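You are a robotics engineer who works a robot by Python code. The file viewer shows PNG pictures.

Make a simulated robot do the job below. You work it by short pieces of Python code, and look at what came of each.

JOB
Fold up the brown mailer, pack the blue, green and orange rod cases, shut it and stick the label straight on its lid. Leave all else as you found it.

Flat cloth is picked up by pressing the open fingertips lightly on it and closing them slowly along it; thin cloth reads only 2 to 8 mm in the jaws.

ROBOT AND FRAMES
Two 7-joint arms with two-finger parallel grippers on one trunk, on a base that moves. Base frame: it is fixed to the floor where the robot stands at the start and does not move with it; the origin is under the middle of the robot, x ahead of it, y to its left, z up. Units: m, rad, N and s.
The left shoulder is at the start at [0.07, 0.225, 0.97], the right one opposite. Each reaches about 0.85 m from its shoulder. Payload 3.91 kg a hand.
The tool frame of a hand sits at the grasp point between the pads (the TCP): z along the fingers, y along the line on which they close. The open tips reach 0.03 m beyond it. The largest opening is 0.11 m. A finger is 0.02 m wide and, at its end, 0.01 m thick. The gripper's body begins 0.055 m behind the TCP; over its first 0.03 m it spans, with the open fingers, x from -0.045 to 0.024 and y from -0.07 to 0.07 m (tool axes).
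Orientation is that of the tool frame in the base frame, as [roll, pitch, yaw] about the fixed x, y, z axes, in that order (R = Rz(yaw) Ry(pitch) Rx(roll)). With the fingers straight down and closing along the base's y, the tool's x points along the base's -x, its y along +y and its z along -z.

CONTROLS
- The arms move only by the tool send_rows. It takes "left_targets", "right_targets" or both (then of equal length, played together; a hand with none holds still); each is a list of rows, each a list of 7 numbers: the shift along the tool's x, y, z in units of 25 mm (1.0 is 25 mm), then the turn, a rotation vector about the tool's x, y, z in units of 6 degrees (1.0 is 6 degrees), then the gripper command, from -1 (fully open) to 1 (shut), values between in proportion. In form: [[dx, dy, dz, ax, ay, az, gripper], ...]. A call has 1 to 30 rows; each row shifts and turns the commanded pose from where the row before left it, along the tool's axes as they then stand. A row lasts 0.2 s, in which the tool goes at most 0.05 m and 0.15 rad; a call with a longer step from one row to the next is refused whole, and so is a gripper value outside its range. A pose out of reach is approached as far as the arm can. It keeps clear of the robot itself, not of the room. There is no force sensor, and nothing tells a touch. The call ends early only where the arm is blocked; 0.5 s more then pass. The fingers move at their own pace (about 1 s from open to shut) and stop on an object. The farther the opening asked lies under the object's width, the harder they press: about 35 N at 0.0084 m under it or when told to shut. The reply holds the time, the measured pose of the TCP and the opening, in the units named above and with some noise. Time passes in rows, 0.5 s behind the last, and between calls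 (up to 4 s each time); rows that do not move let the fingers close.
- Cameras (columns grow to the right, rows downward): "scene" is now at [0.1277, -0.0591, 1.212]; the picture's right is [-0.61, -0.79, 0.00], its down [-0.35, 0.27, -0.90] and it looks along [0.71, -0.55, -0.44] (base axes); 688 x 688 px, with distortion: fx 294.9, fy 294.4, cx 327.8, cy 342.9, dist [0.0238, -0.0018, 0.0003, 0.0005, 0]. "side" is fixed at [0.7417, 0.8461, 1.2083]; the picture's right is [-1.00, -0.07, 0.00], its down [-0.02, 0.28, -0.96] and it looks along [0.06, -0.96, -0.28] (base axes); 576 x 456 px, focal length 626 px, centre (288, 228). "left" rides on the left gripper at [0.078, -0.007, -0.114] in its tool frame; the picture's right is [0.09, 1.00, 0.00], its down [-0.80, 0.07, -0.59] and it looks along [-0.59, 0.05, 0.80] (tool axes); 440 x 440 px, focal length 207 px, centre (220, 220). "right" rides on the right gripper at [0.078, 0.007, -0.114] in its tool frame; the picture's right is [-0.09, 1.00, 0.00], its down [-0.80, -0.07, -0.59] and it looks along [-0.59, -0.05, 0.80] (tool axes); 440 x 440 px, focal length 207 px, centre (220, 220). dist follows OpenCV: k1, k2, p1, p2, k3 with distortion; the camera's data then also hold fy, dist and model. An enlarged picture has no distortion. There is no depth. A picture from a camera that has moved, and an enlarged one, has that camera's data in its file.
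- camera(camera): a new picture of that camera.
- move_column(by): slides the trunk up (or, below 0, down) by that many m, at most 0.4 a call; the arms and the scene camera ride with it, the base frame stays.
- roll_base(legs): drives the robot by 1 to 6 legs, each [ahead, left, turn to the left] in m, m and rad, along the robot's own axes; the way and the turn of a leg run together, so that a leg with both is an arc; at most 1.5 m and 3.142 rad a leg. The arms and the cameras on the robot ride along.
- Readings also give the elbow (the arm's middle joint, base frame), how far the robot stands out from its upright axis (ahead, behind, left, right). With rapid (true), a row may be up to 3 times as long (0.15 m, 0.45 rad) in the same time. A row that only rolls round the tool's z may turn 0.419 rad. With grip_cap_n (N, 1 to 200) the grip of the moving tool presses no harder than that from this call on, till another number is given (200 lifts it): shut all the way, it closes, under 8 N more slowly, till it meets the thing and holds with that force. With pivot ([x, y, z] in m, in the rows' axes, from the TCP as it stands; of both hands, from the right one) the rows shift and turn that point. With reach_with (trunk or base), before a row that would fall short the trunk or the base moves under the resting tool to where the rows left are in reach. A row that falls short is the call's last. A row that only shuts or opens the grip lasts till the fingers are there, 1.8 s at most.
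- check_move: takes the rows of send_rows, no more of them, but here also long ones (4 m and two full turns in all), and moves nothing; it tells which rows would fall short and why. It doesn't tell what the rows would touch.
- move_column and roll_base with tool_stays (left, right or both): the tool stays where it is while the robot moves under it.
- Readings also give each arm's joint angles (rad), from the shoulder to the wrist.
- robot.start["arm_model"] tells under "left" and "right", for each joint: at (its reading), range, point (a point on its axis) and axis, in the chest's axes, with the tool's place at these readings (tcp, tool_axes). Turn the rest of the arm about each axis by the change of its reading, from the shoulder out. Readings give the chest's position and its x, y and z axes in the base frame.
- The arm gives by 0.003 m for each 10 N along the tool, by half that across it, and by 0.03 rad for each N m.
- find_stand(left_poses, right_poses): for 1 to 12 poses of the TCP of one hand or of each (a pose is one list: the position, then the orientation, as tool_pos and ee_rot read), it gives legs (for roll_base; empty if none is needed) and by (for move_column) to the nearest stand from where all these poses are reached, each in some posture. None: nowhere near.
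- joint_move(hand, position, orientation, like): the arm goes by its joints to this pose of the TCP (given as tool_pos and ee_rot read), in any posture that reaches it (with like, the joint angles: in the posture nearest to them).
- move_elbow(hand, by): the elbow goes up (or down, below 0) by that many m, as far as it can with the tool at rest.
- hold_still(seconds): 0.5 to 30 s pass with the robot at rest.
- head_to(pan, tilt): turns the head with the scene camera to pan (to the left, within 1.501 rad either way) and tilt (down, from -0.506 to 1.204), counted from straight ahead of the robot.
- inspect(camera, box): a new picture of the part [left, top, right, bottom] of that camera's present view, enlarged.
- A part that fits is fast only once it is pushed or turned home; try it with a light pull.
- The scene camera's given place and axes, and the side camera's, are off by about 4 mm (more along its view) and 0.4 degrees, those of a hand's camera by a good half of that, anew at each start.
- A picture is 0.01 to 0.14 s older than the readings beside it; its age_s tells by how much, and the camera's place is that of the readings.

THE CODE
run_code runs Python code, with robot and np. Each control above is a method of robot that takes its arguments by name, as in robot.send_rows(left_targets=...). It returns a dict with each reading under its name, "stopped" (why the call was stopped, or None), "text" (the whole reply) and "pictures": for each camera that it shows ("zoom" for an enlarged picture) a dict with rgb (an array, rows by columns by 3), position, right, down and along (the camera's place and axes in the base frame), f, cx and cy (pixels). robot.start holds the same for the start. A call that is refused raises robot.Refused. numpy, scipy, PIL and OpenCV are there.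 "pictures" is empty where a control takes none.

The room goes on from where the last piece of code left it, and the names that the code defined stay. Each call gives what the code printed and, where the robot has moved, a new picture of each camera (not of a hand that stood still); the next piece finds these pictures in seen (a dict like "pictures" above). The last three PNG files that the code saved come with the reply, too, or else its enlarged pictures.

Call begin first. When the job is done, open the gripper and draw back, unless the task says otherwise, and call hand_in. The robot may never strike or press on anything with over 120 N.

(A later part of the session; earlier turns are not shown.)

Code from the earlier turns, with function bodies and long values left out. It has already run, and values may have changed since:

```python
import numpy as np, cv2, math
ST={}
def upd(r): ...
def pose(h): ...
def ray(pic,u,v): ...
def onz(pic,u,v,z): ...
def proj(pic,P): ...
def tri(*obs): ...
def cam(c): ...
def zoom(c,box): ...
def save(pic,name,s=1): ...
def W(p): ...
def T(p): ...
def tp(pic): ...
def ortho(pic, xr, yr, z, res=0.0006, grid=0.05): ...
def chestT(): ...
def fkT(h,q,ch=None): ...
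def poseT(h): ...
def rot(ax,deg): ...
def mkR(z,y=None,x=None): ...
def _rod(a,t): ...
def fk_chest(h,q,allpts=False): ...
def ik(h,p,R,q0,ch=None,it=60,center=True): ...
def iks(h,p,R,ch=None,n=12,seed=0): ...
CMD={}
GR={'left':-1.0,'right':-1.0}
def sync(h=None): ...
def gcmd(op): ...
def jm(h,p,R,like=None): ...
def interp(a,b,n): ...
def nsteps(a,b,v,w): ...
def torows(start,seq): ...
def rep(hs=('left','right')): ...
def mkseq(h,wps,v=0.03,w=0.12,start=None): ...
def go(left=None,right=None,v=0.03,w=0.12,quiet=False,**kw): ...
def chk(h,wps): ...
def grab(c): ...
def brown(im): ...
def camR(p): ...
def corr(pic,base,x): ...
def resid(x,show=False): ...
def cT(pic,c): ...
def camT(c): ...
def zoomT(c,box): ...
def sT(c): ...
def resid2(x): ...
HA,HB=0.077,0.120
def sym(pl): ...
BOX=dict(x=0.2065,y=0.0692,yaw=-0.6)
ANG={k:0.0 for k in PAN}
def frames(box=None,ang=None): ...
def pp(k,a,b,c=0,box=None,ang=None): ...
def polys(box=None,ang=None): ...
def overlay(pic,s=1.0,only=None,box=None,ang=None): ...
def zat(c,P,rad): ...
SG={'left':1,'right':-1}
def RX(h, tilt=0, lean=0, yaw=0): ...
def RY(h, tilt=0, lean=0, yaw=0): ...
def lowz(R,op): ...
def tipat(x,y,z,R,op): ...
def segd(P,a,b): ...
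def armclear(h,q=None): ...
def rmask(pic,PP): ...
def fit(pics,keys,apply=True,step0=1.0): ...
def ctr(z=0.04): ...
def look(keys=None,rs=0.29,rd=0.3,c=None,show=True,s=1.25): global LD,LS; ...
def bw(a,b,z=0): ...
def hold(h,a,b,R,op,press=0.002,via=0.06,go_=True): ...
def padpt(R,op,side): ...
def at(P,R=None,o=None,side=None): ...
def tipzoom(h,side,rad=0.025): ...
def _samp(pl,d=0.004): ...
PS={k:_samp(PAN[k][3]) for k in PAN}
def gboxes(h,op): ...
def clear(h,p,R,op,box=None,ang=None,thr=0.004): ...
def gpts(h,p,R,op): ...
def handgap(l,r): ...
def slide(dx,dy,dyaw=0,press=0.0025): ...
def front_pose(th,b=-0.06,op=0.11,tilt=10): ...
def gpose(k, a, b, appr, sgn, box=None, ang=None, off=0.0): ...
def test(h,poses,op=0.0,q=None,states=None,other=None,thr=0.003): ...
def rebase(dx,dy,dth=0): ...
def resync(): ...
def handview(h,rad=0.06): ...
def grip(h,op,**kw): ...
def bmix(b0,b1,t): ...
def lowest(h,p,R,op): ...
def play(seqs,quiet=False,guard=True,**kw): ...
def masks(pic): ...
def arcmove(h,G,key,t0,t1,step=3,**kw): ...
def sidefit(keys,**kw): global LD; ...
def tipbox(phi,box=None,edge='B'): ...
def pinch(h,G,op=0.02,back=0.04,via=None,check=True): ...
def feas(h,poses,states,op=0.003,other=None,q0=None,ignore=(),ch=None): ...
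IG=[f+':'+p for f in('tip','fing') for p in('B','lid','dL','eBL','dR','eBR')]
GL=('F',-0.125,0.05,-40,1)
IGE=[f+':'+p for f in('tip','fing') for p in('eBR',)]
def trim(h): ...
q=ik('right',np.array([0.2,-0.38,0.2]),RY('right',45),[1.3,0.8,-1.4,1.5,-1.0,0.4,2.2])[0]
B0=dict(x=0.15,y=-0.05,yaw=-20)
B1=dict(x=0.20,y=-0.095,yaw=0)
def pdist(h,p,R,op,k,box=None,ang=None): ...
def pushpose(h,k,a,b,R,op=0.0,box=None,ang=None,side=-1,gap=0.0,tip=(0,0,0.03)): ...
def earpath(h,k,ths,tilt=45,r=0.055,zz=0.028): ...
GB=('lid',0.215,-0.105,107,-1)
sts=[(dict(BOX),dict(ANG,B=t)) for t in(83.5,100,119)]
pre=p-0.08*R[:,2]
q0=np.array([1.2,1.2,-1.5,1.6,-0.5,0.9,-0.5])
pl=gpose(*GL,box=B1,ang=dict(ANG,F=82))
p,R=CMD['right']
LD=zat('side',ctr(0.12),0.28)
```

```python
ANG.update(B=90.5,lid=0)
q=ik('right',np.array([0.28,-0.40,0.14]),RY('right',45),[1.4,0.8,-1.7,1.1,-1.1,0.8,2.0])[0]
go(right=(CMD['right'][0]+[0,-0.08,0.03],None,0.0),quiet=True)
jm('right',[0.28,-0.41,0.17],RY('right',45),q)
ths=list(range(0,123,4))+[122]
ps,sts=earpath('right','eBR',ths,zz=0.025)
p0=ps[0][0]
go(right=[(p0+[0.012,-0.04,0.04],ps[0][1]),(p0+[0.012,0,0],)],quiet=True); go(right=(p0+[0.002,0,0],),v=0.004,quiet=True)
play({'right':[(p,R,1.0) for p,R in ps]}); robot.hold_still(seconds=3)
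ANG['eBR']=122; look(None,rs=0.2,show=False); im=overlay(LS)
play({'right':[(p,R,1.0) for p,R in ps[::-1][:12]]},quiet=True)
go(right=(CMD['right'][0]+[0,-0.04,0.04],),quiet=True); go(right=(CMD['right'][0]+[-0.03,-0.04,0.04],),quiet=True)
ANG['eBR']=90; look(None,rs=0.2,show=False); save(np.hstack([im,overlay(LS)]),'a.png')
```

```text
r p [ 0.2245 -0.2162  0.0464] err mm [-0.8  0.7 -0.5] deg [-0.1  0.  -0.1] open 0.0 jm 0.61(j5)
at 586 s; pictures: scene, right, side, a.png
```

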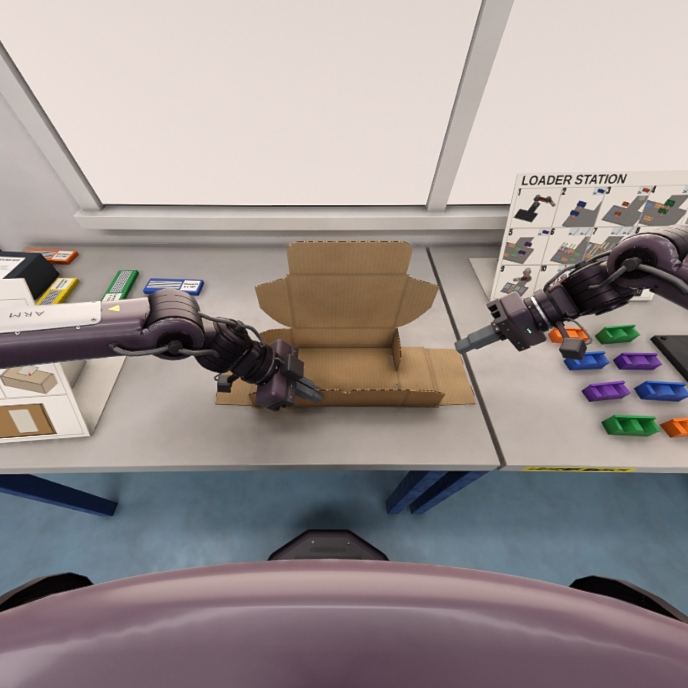

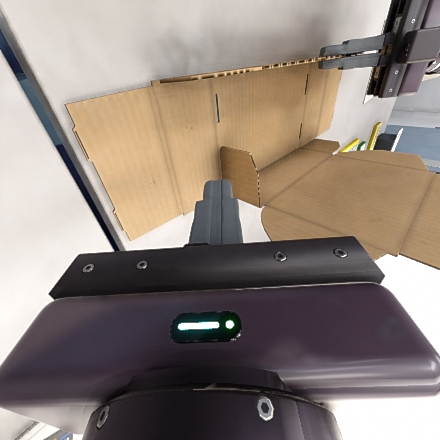

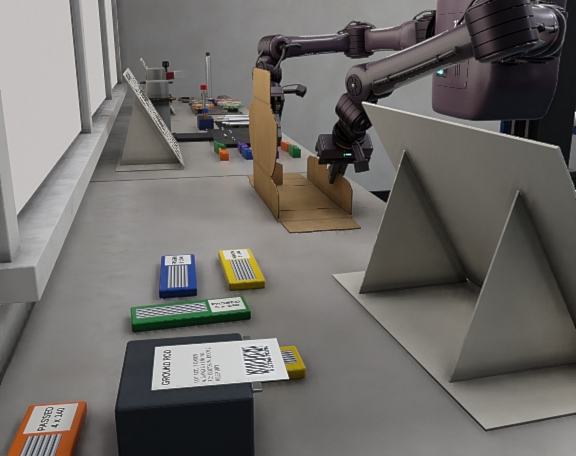

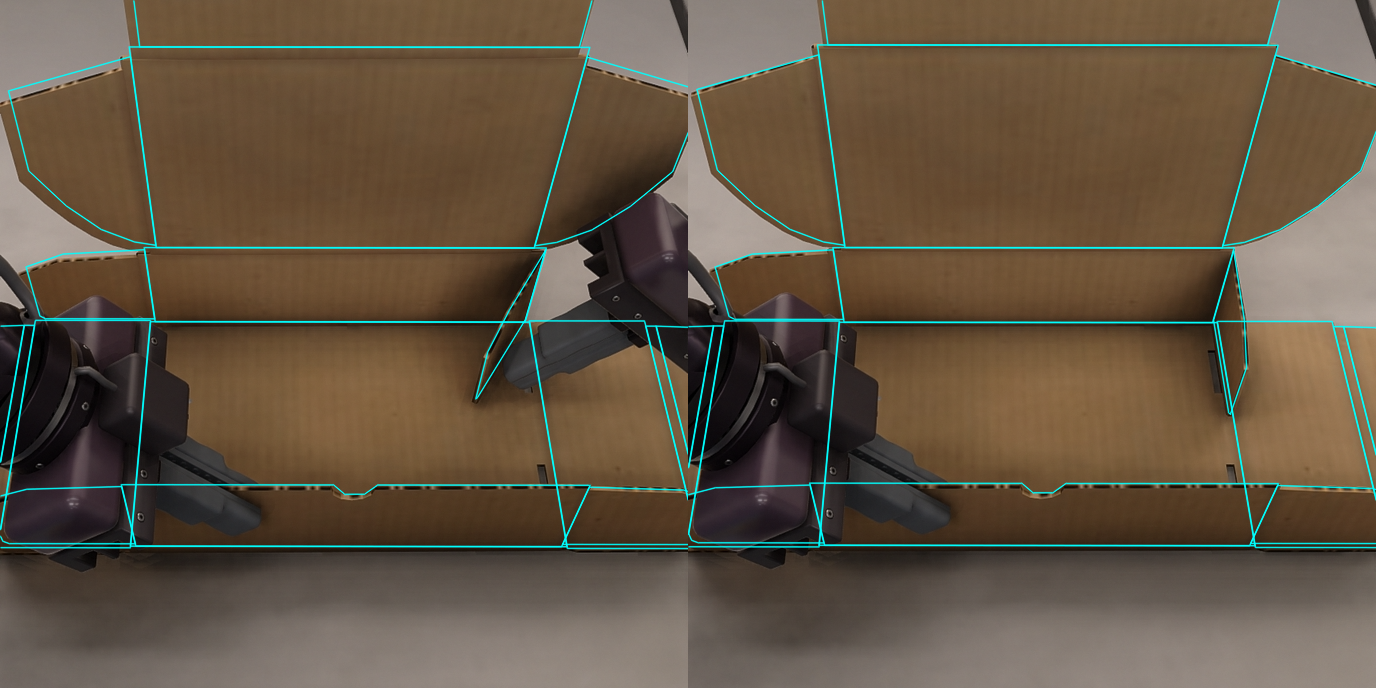

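```python
BOX['y']+=0.001; BOX['x']-=0.001
def earfold(h,k,t0,t1,holdt=3,tilt=45):
    s=SG[h]; ths=list(np.linspace(t0,t1,int((t1-t0)/4)+2))
    ps,sts=earpath(h,k,ths,zz=0.025,tilt=tilt); p0=ps[0][0]
    n=-frames(*sts[0])[k][0][:,2]
    go(**{h:[(p0+0.012*n+[0,s*0.04,0.05],ps[0][1]),(p0+0.012*n,)]},quiet=True); go(**{h:(p0+0.002*n,)},v=0.004,quiet=True)
    play({h:[(p,R,1.0) for p,R in ps]}); robot.hold_still(seconds=holdt)
    play({h:[(p,R,1.0) for p,R in ps[::-1][:12]]},quiet=True)
    go(**{h:(CMD[h][0]+[0,s*0.06,0.06],)},quiet=True); ANG[k]=92
earfold('right','eBR',84,126)
go(right=([0.10,-0.36,0.12],),quiet=True)
earfold('right','eFR',0,126)
go(right=([0.2,-0.36,0.16],),quiet=True)
zr=zat('right',bw(0,-0.12,0.03),0.11)
look(None,rs=0.2,show=False); save(np.hstack([overlay(LS),overlay(zr,688/440)]),'a.png')
```

```text
r p [ 0.2265 -0.2132  0.0456] err mm [ 1.1 -0.2 -1.3] deg [-0.  -0.1 -0.1] open 0.0 jm 0.56(j5)
r p [ 0.1723 -0.2126  0.0476] err mm [-1.1 -0.5 -0.6] deg [-0.  -0.1 -0.1] open 0.0 jm 0.64(j5)
at 617 s; pictures: scene, right, side, a.png
```

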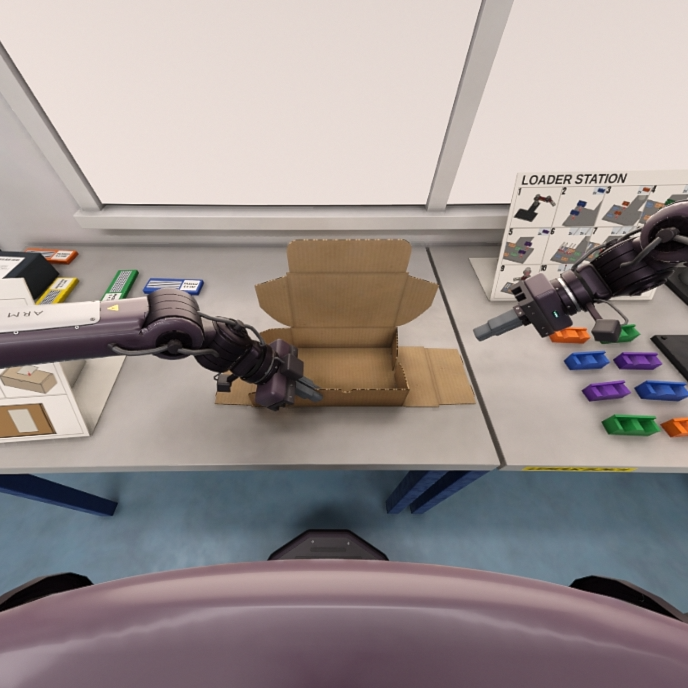

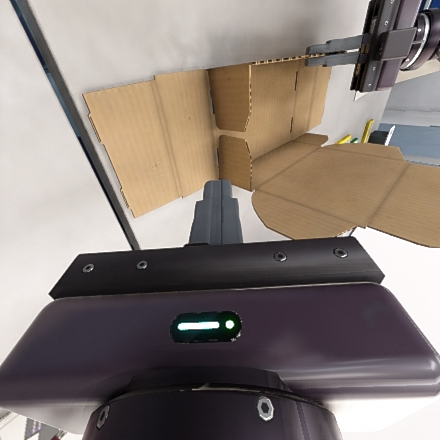

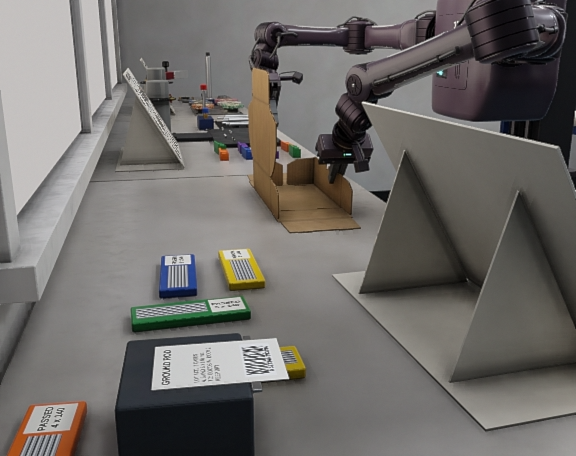

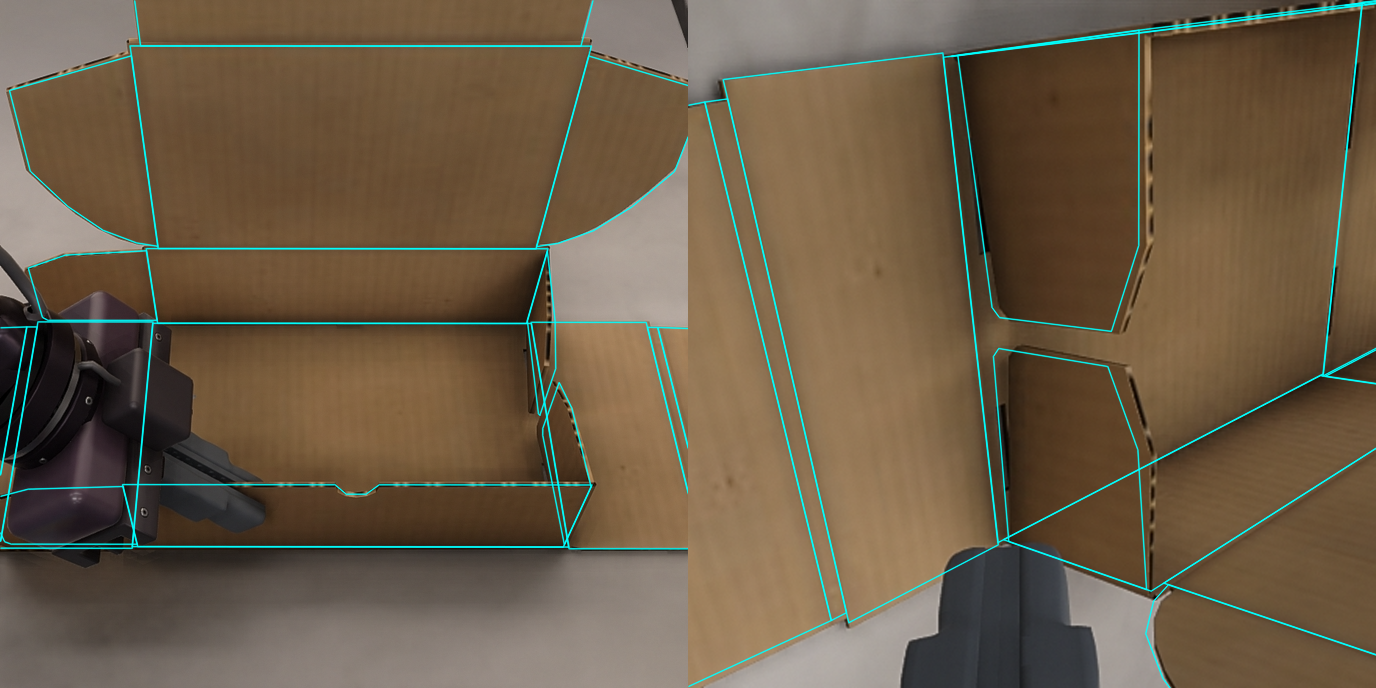

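```python
ANG.update(eBR=97,eFR=94)
look(['x','y','yaw'],show=False,c=ctr(0.1)); LD=zat('side',ctr(0.13),0.25); fit([LD],['B','lid','tuck','dL','dR'],step0=0.5)
Rv=rot('z',0)@RY('right',50)
go(right=([BOX['x']+0.077+0.078,-0.40,0.20],Rv),quiet=True)
zr=zat('right',bw(0.077,-0.14,0.10),0.13)
save(np.hstack([overlay(LD,1.4),overlay(zr,638/440)]),'a.png')
```

```text
fit {'x': 0.1998, 'y': -0.0973, 'yaw': 0.2} cost 5198
fit {'B': 90.5, 'lid': 0.0, 'tuck': -2.0, 'dL': 0.2, 'dR': -2.2} cost 1906
at 619 s; pictures: scene, right, side, a.png
```

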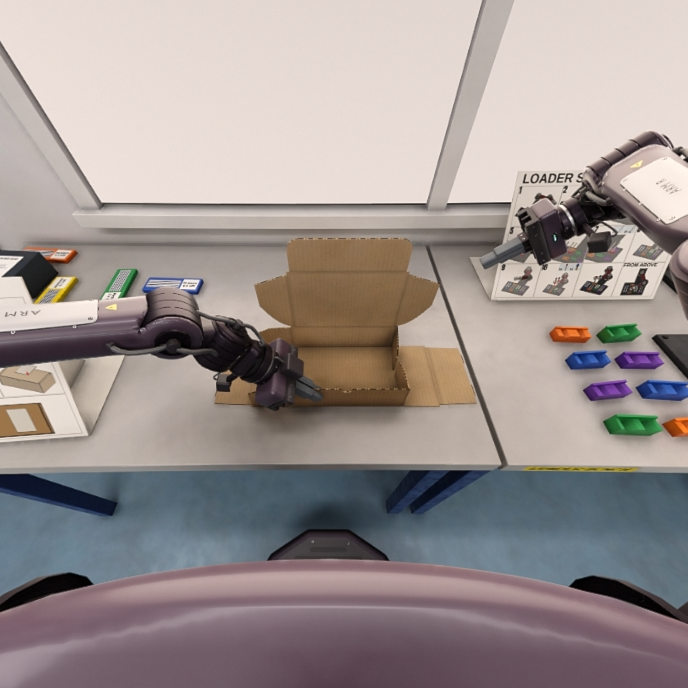

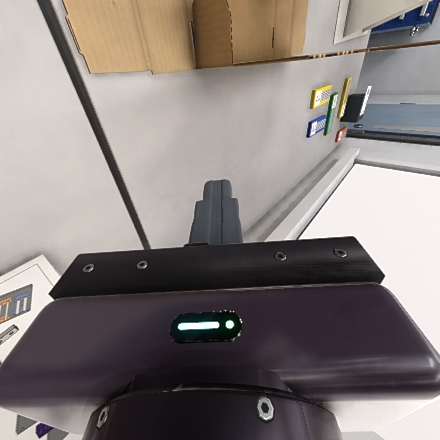

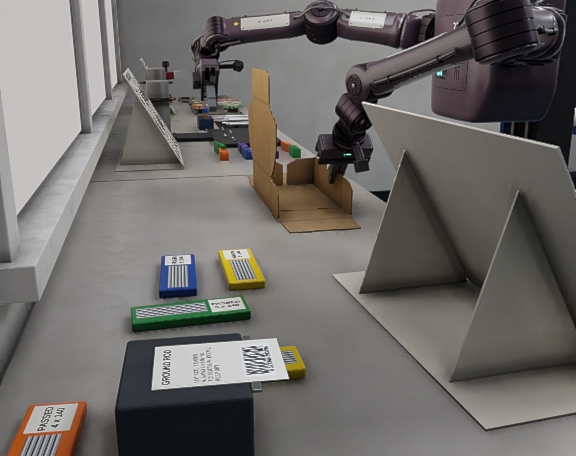

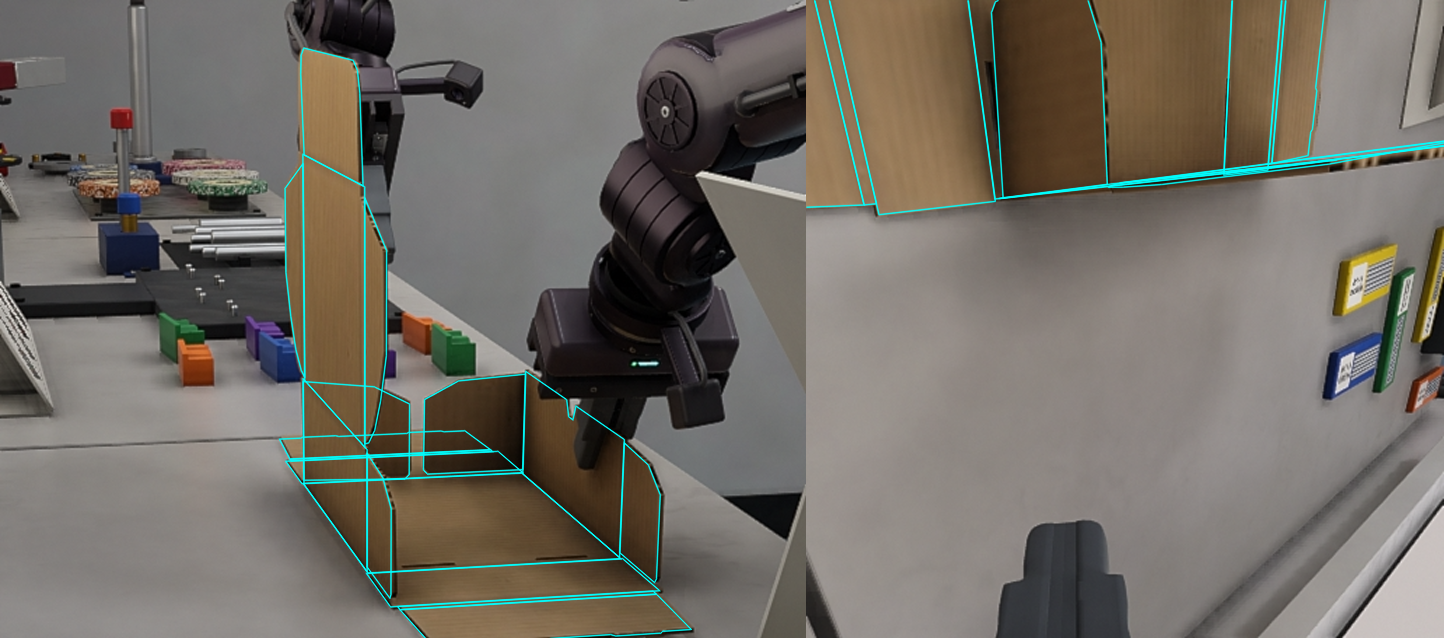

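```python
ANG.update(B=90,lid=0,tuck=0,dL=0,dR=-1)
def rollbox(phi,bp,box=None):
    b=dict(box or BOX); Rz=rot('z',b['yaw']); Rl=rot('x',phi); h=np.array([0,bp,0.]); d=Rz@(h-Rl@h)
    b.update(x=b['x']+d[0],y=b['y']+d[1],z=0.0011+d[2],R=Rl); return b
def rigid(pose,b0,b1):
    R0,t0=frames(b0)['base']; R1,t1=frames(b1)['base']; D=R1@R0.T
    return t1+D@(pose[0]-t0),D@pose[1]
def sidestate(n,S,roll): return (dict(BOX),dict(ANG,**{'S'+n:S,'T'+n:roll/2,'I'+n:roll/2}))
def sidepush(h,S,roll,tilt,op=0.0,rho=0.245):
    n='L' if h=='left' else 'R'; s=SG[h]; R=rot('z',BOX['yaw'])@RY(h,tilt); st=sidestate(n,S,roll)
    inner=-s*np.sign((rot('z',-BOX['yaw'])@R)[1,1])
    return pushpose(h,'I'+n,0,s*rho,R,op,*st,tip=(0,inner*(op/2+0.005),0.03)),st
PATH=[(10,8,50),(20,14,50),(30,20,50),(40,24,50),(50,24,50),(60,24,50),(70,24,50),(80,24,50),(88,24,48),(90,40,42),(90,60,34),(90,80,26),(90,95,20)]
q=np.array([1.4,1.2,-1.6,1.6,-1.0,0.6,2.1])
for S,ro,ti in PATH:
    ps,st=sidepush('right',S,ro,ti); q,e,m,_=ik('right',*ps,q)
    print(S,ro,ti,(ps[0]+0.03*ps[1][:,2]-bw(0,0)).round(3),round(m,2),{k:v for k,v in clear('right',*ps,0,*st).items() if not k.startswith('tip')},handgap((*CMD['left'],0.003),(*ps,0)))
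```

```text
10 8 50 [ 0.001 -0.252  0.004] 0.4 {'fing+:IR': 0.1} 0.2986
20 14 50 [ 0.001 -0.243  0.039] 0.37 {'fing+:IR': 0.0} 0.2871
30 20 50 [ 0.001 -0.225  0.069] 0.36 {'fing+:IR': 1.9} 0.2705
40 24 50 [ 0.001 -0.207  0.088] 0.37 {} 0.2553
50 24 50 [ 0.001 -0.19   0.101] 0.37 {} 0.2412
60 24 50 [ 0.001 -0.171  0.111] 0.38 {} 0.2256
70 24 50 [ 0.    -0.15   0.118] 0.4 {} 0.2086
80 24 50 [ 0.    -0.128  0.121] 0.41 {} 0.1898
88 24 48 [ 0.   -0.11  0.12] 0.4 {} 0.1741
90 40 42 [ 0.    -0.094  0.113] 0.37 {} 0.1561
90 60 34 [ 0.    -0.083  0.102] 0.33 {} 0.1413
90 80 26 [ 0.    -0.076  0.09 ] 0.28 {} 0.1311
90 95 20 [ 0.    -0.074  0.079] 0.25 {} 0.1259
at 619 s; pictures: none, as the robot has not moved
```

```python
Rp=rot('z',BOX['yaw'])@RY('right',50)
def tipto(a,b,z,R): return bw(a,b,z)-0.03*R[:,2]
go(right=[([0.21,-0.42,0.17],Rp),(tipto(0,-0.31,0.05,Rp),)],quiet=True); trim('right')
PL0=CMD['left']; B0=dict(BOX)
grip('left',0.0,grip_cap_n=45,quiet=True)
go(left=[rigid(PL0,B0,rollbox(-f,0.189,B0)) for f in(2,4,7)],v=0.004)
go(right=(tipto(0,-0.295,0.0105,Rp),),v=0.01)
bt=rollbox(-7,0.189,B0)
z=zat('scene',bw(0,-0.15,0.03),0.2); zr=zat('right',bw(0,-0.25,0.03),0.07)
save(np.hstack([overlay(z,1,box=bt),overlay(zr,688/440,box=bt)]),'a.png')
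```

```text
l p [ 0.1215 -0.0173  0.0852] err mm [-0.2 -1.1 -0.6] deg [ 0.5 -0.1 -0.1] open 0.0025 jm 0.42(j4)
r p [ 0.2013 -0.4145  0.0299] err mm [0.5 0.8 0.1] deg [ 0.2 -0.1 -0.2] open 0.0 jm 0.50(j5)
at 626 s; pictures: scene, right, left, side, a.png
```

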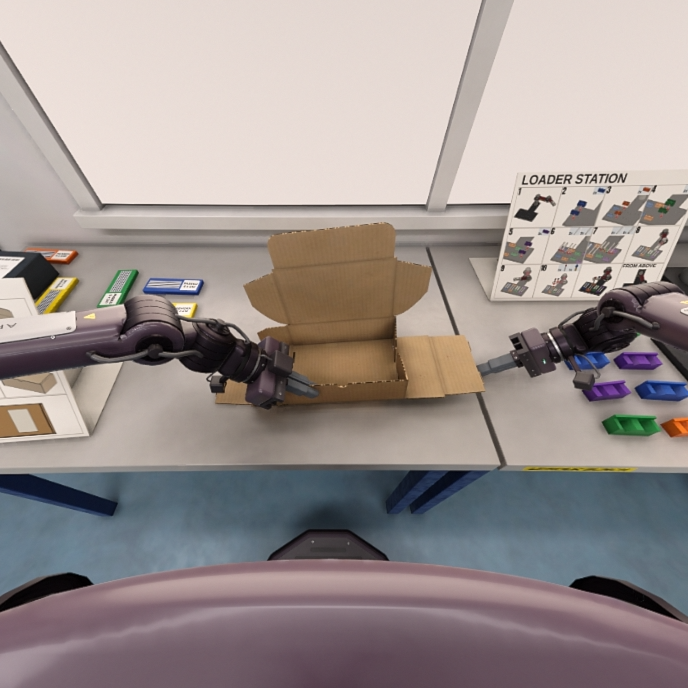

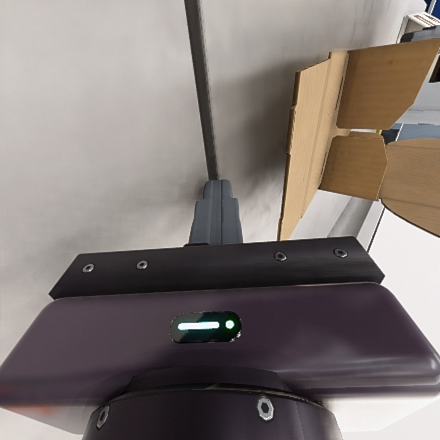

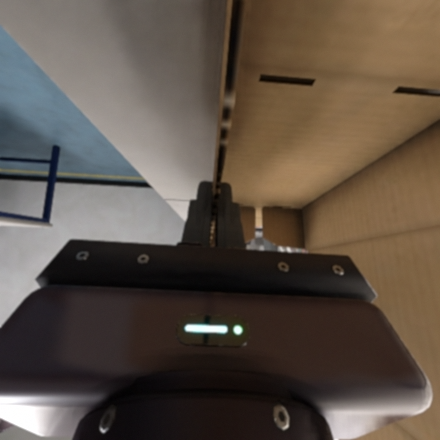

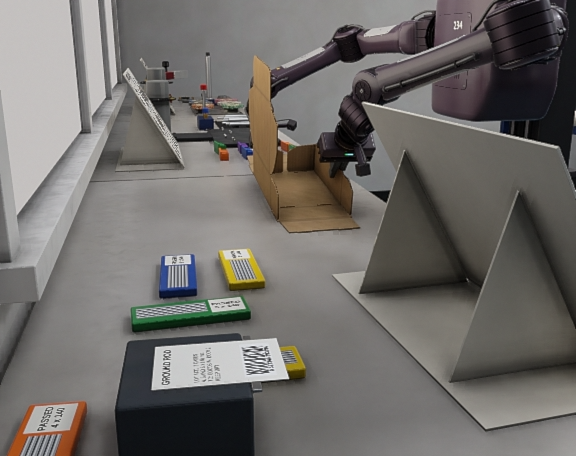

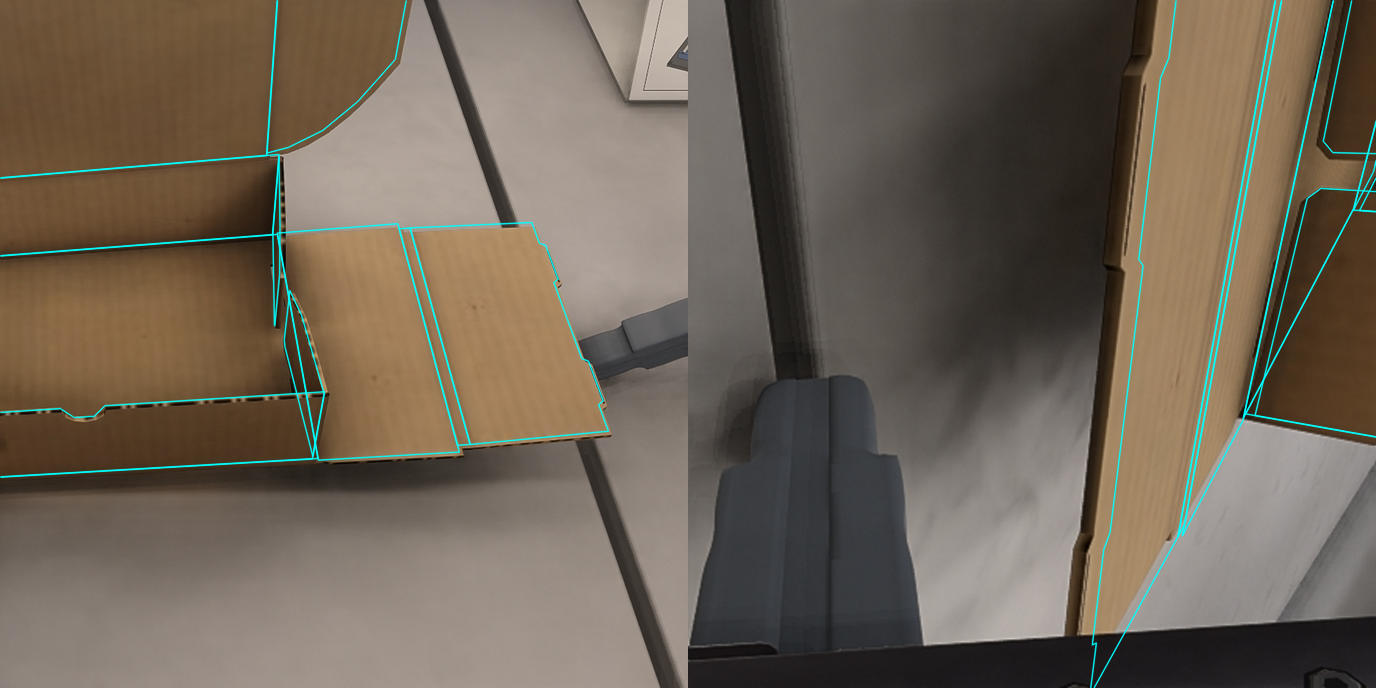

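```python
go(right=(tipto(0,-0.252,0.0105,Rp),),v=0.008,quiet=True)
go(left=[rigid(PL0,B0,rollbox(-f,0.189,B0)) for f in(4,2,0)],v=0.003,quiet=True)
go(left=(PL0[0]+[0,0,-0.0015],),quiet=True)
wp=[sidepush('right',S,ro,ti)[0] for S,ro,ti in PATH[1:7]]
go(right=wp,v=0.005); rep(['left'])
ANG.update(SR=70,TR=12,IR=12)
z=zat('scene',bw(0,-0.10,0.06),0.17); zr=zat('right',bw(0,-0.15,0.08),0.1)
save(np.hstack([overlay(z,1),overlay(zr,688/440)]),'a.png')
```

```text
r p [ 0.1999 -0.2676  0.1386] err mm [-0.4  2.5  1.3] deg [ 0.1  0.  -0.1] open 0.0 jm 0.52(j5)
l p [ 0.1238 -0.026   0.0726] err mm [ 2.  -0.3  2. ] deg [ 0.1  0.  -0.2] open 0.0025 jm 0.45(j4)
at 638 s; pictures: scene, right, left, side, a.png
```

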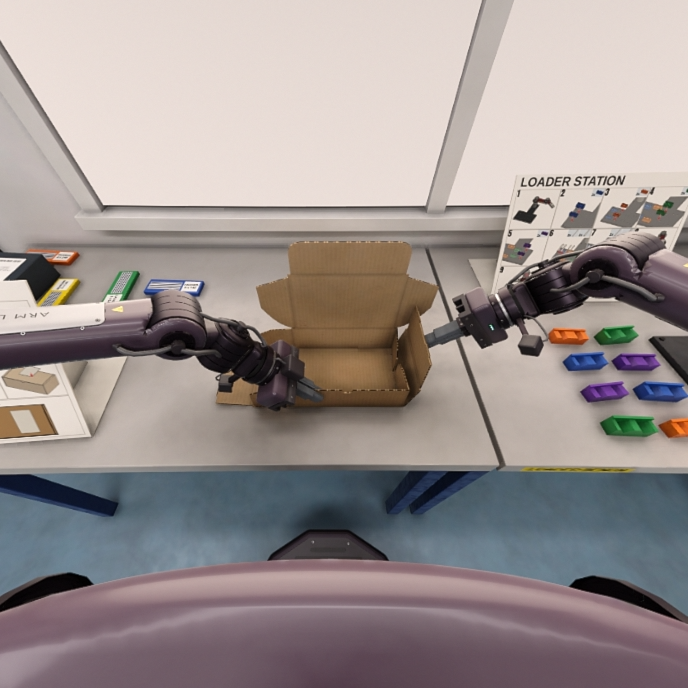

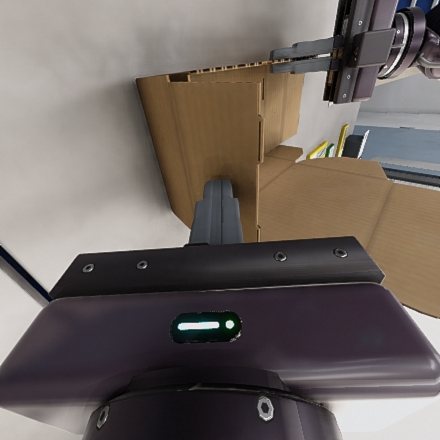

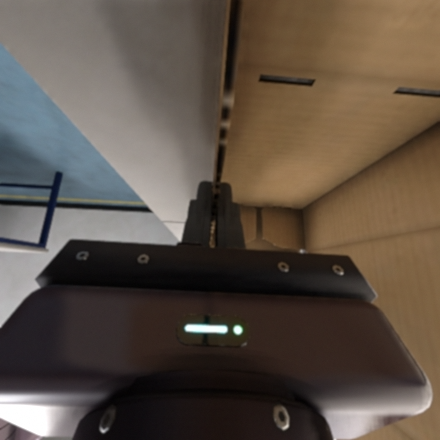

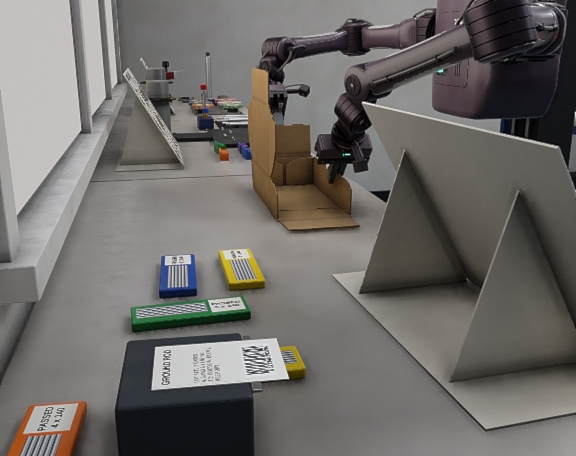

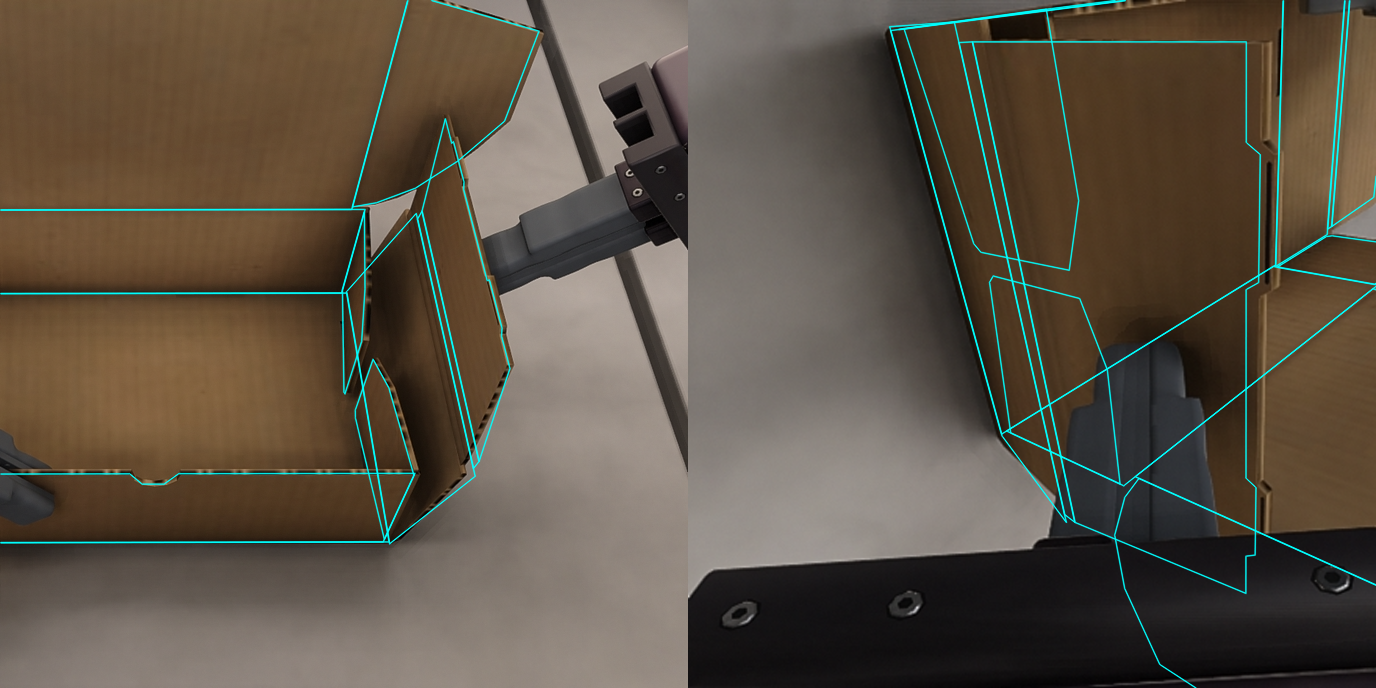

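```python
wp=[sidepush('right',S,ro,ti)[0] for S,ro,ti in PATH[7:11]]
go(right=wp,v=0.004,w=0.04); rep(['left'])
ANG.update(SR=90,TR=30,IR=30)
z=zat('scene',bw(0,-0.08,0.06),0.15); zd=zat('side',bw(0,-0.1,0.06),0.16)
save(np.hstack([overlay(z,1),overlay(zd,688/456)]),'a.png')
```

```text
r p [ 0.2008 -0.1948  0.129 ] err mm [0.7 1.8 2.6] deg [0.1 0.2 0.1] open 0.0 jm 0.43(j5)
l p [ 0.1246 -0.0244  0.0722] err mm [2.9 1.3 1.6] deg [ 0.1  0.1 -0. ] open 0.0025 jm 0.43(j4)
at 642 s; pictures: scene, right, side, a.png
```

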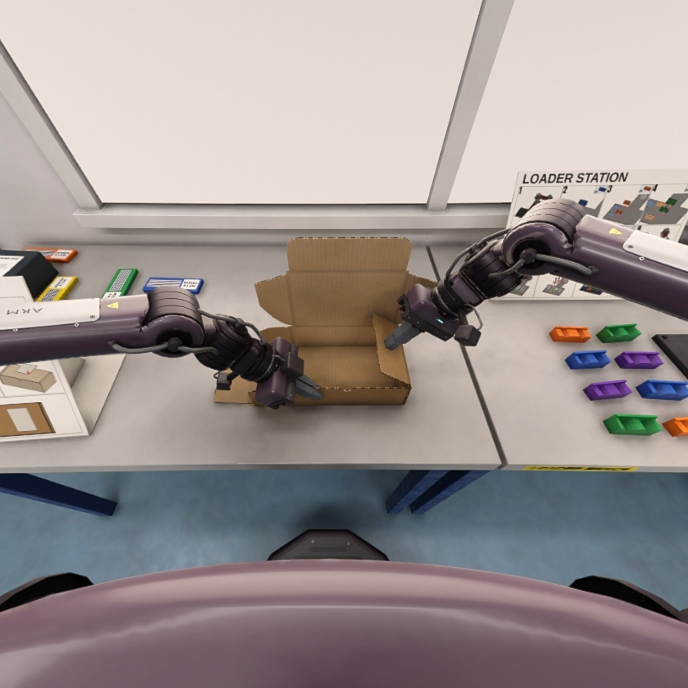

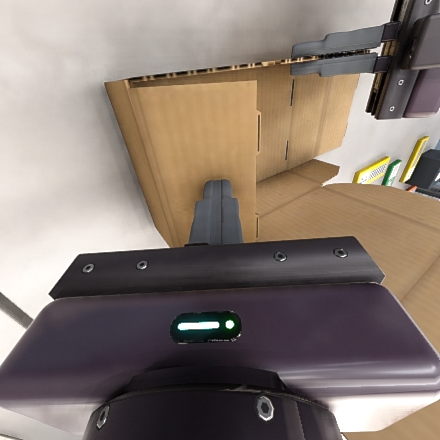

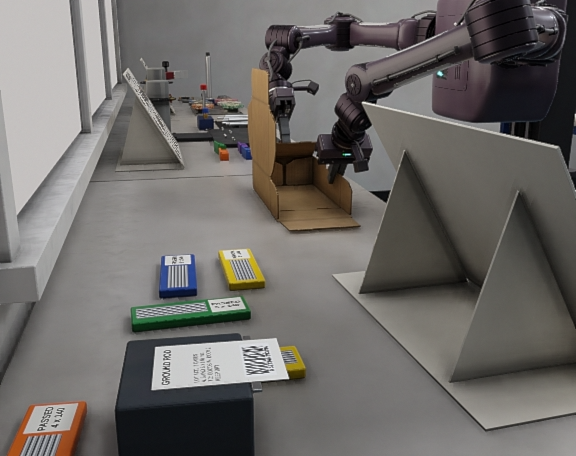

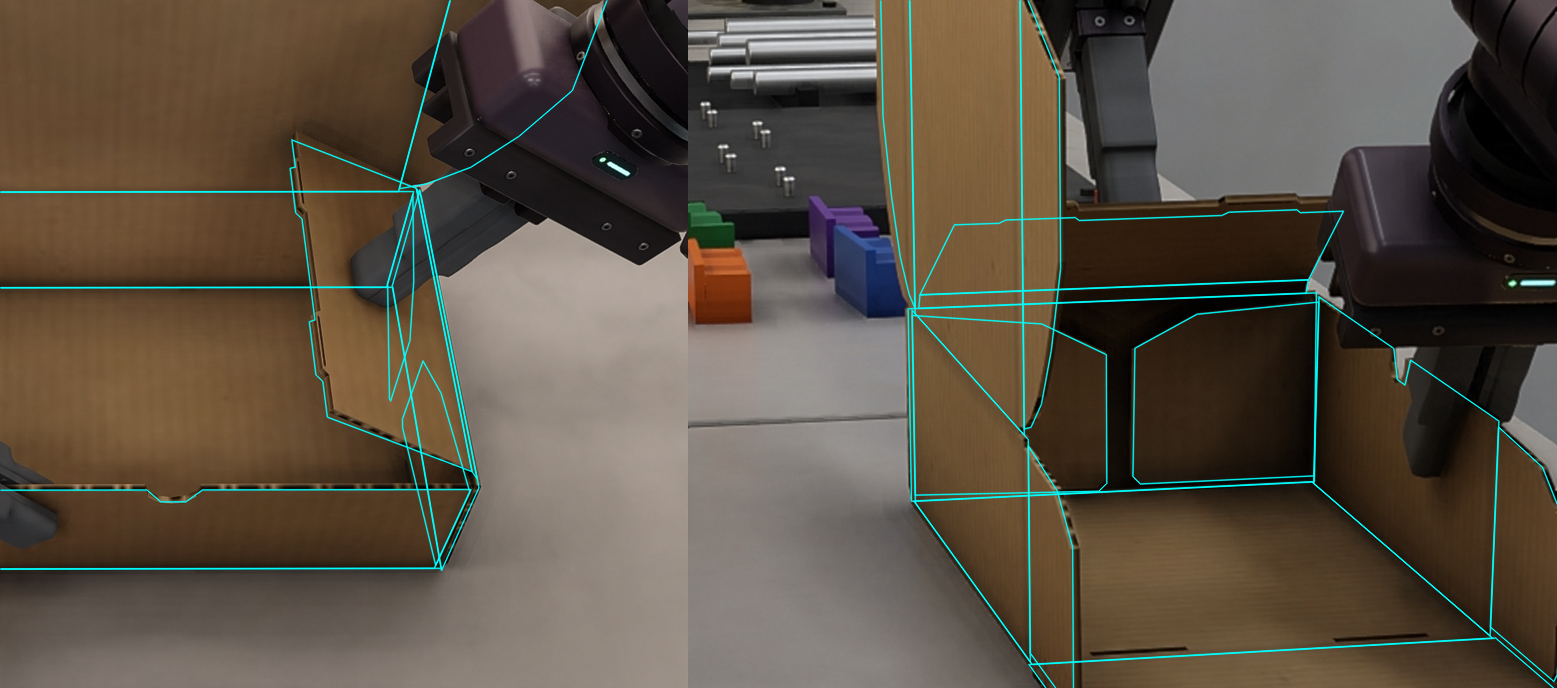

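```python
def rollpose(h,roll,tilt,op=None,rho=0.045,bout=0.123):
    s=SG[h]; R=rot('z',BOX['yaw'])@RY(h,tilt); T_=math.radians(roll/2); r=math.radians(roll)
    bh=HB-0.0065*math.sin(T_); zh=0.0752+0.0065*math.cos(T_)
    bi=bh-rho*math.sin(r)+0.002*math.cos(r); zi=zh+rho*math.cos(r)+0.002*math.sin(r)
    if op is None: op=(bout-bi)/math.cos(math.radians(tilt))
    inner=-s*np.sign((rot('z',-BOX['yaw'])@R)[1,1])
    return bw(0,s*bi,zi)-R@np.array([0,inner*op/2,0.03]),R,op
SEQ=[(68,24,0.0),(72,16,0.0),(72,12,0.0),(72,12,0.02),(72,12,0.04),(72,12,0.06),(72,12,0.072),(82,16,0.072),(92,18,0.072),(98,18,0.064),(102,18,None),(112,15,None),(124,11,None),(136,7,None),(148,3,None),(158,0,None),(166,0,None),(173,0,None),(180,0,None)]
q=np.array(ST['right_joint angles'])
for ro,ti,op in SEQ:
    p,R,o=rollpose('right',ro,ti,op); st=sidestate('R',90,ro); st[1].update(eBR=90,eFR=90); q,e,m,_=ik('right',p,R,q)
    print(ro,ti,round(o,4),round(m,2),clear('right',p,R,o,*st,thr=0.002),handgap((*CMD['left'],0.003),(p,R,o)))
save(np.zeros((4,4,3),np.uint8),'a.png')
```

```text
68 24 0.0 0.27 {'tip+:IR': 1.9, 'tip-:IR': 1.7} 0.1338
72 16 0.0 0.22 {'tip+:IR': 1.6} 0.1287
72 12 0.0 0.2 {'tip+:IR': 1.0} 0.1215
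72 12 0.02 0.2 {'tip+:IR': 1.0} 0.1298
72 12 0.04 0.2 {'tip+:IR': 1.0} 0.1303
72 12 0.06 0.2 {'tip+:IR': 1.0} 0.1303
72 12 0.072 0.2 {'tip+:IR': 1.0} 0.1303
82 16 0.072 0.23 {} 0.126
92 18 0.072 0.24 {} 0.123
98 18 0.064 0.24 {} 0.1219
102 18 0.0552 0.25 {'tip-:SR': 2.0} 0.1215
112 15 0.0527 0.23 {'tip-:SR': 1.9} 0.1217
124 11 0.048 0.21 {'tip-:SR': 1.9} 0.1242
136 7 0.042 0.19 {'tip-:SR': 1.9} 0.1288
148 3 0.0348 0.17 {'tip-:SR': 1.9} 0.125
158 0 0.0281 0.16 {'tip-:SR': 1.9, 'fing-:SR': 1.9, 'fing-:TR': 1.9, 'tip+:IR': 1.9} 0.1204
166 0 0.0223 0.16 {'tip-:SR': 1.9, 'fing-:SR': 1.9, 'fing-:TR': 1.9, 'tip+:IR': 1.6} 0.1212
173 0 0.017 0.16 {'tip-:SR': 1.9, 'fing-:SR': 1.9, 'fing-:TR': 1.9, 'tip+:IR': 1.3} 0.1225
180 0 0.0115 0.16 {'tip-:SR': 1.9, 'fing-:SR': 1.9, 'fing+:TR': 0.9, 'fing-:TR': 1.9, 'tip+:IR': 0.9, 'fing+:IR': 0.9} 0.1242
at 642 s; pictures: none, as the robot has not moved
```

```python
def rollrun(h,seq,**kw):
    for ro,ti,op in seq:
        p,R,o=rollpose(h,ro,ti,op); g0=GR[h]; g1=gcmd(o)
        n=max(2,nsteps(CMD[h],(p,R),0.004,0.04))
        s=[(a,b,g1 if abs(g1-g0)<0.25 else g0+(g1-g0)*min(1,(i+2)/n)) for i,(a,b) in enumerate(interp(CMD[h],(p,R),n))]
        play({h:s},quiet=True,**kw)
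    rep([h])
rollrun('right',SEQ[:9],grip_cap_n=20)
ANG.update(TR=46,IR=46); z1=zat('scene',bw(0,-0.09,0.06),0.12); im1=overlay(z1,1)
rollrun('right',SEQ[9:14]); rep(['left'])
ANG.update(TR=68,IR=68,eBR=90,eFR=90)
z=zat('scene',bw(0,-0.09,0.06),0.12)
save(np.hstack([z1['rgb'],z['rgb']]),'a.png')
```

```text
r p [ 0.1995 -0.2081  0.0985] err mm [-0.6  2.9  0.9] deg [ 0.  -0.1  0.1] open 0.0727 jm 0.30(j5)
r p [ 0.2004 -0.2009  0.0763] err mm [0.3 2.1 2.4] deg [0.  0.1 0.1] open 0.0424 jm 0.20(j5)
l p [ 0.1245 -0.0246  0.0722] err mm [2.7 1.1 1.6] deg [ 0.1 -0.  -0.2] open 0.0025 jm 0.44(j4)
at 657 s; pictures: scene, right, side, a.png
```

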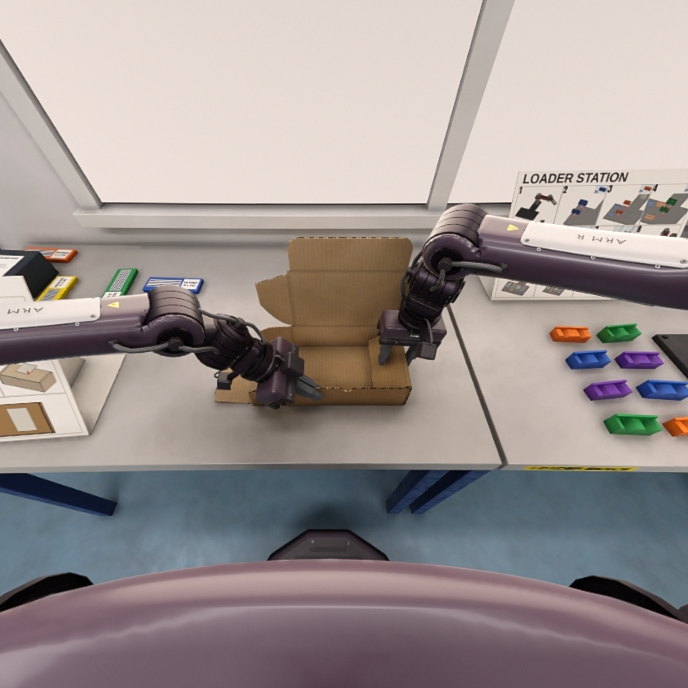

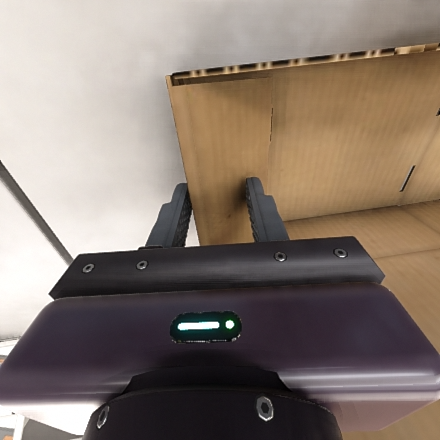

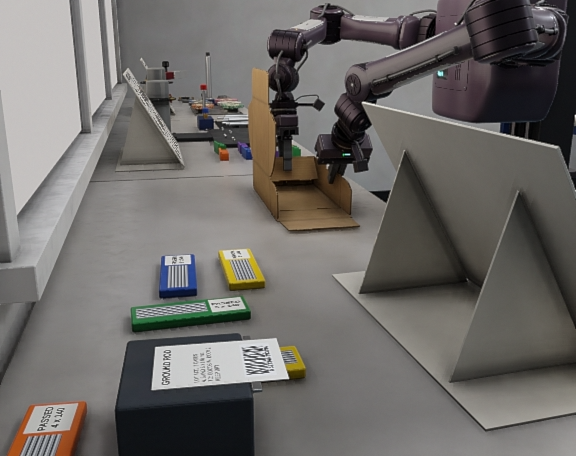

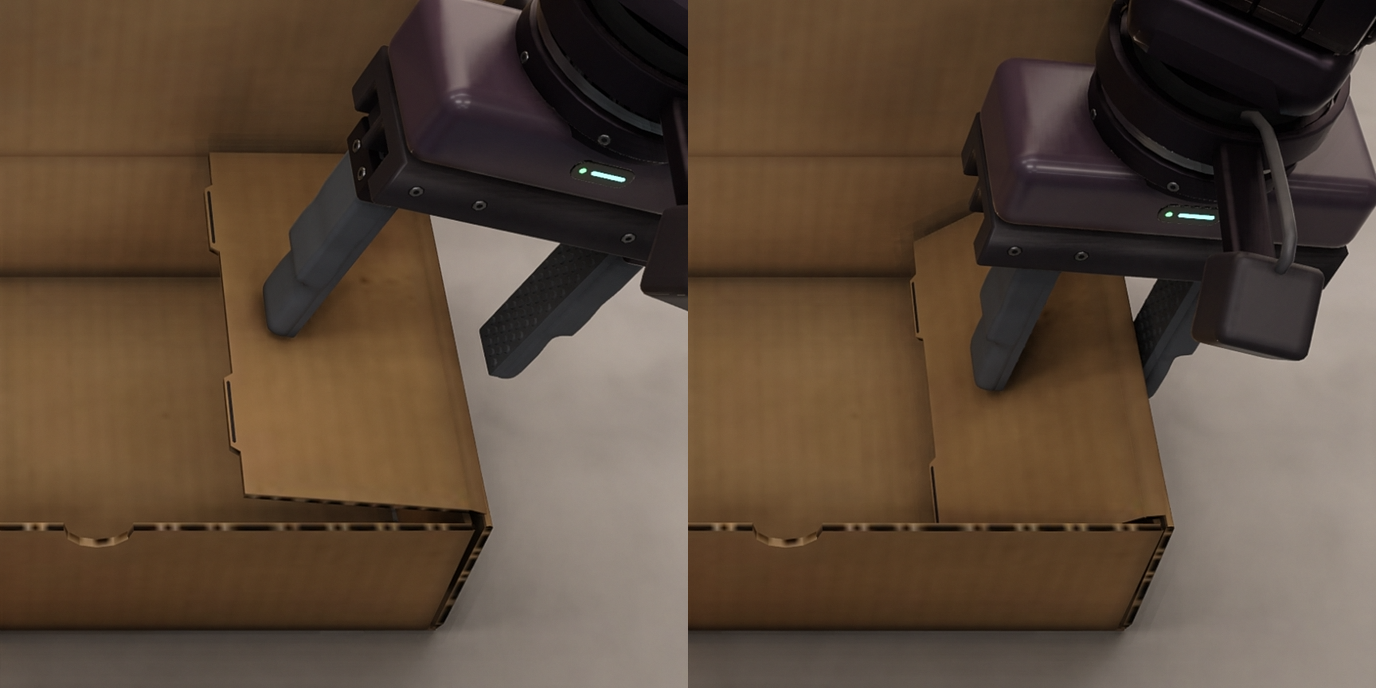

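```python
ims=[]
for s_ in (SEQ[14:17],SEQ[17:18],SEQ[18:19]):
    rollrun('right',s_); robot.hold_still(seconds=0.5)
    ims.append(zat('side',bw(0,-0.11,0.035),0.095)['rgb'])
zr=zat('right',bw(-0.04,-0.11,0.04),0.06)['rgb']
save(np.hstack(ims),'a.png'); 
z=zat('scene',bw(0,-0.10,0.04),0.10)['rgb']
save(np.hstack([z,cv2.resize(zr,(688,688))]),'b.png')
```

```text
r p [ 0.2009 -0.2081  0.0665] err mm [0.8 1.  3.7] deg [-0.1 -0.2  0.1] open 0.0223 jm 0.19(j5)
r p [ 0.2001 -0.2093  0.0666] err mm [0.  2.5 5.4] deg [ 0.8 -0.1  0.1] open 0.0204 jm 0.20(j5)
r p [ 0.2001 -0.2093  0.0666] err mm [-0.   5.2  6.4] deg [ 0.8 -0.1  0.1] open 0.0204 jm 0.20(j5)
at 663 s; pictures: scene, right, side, a.png, b.png
```

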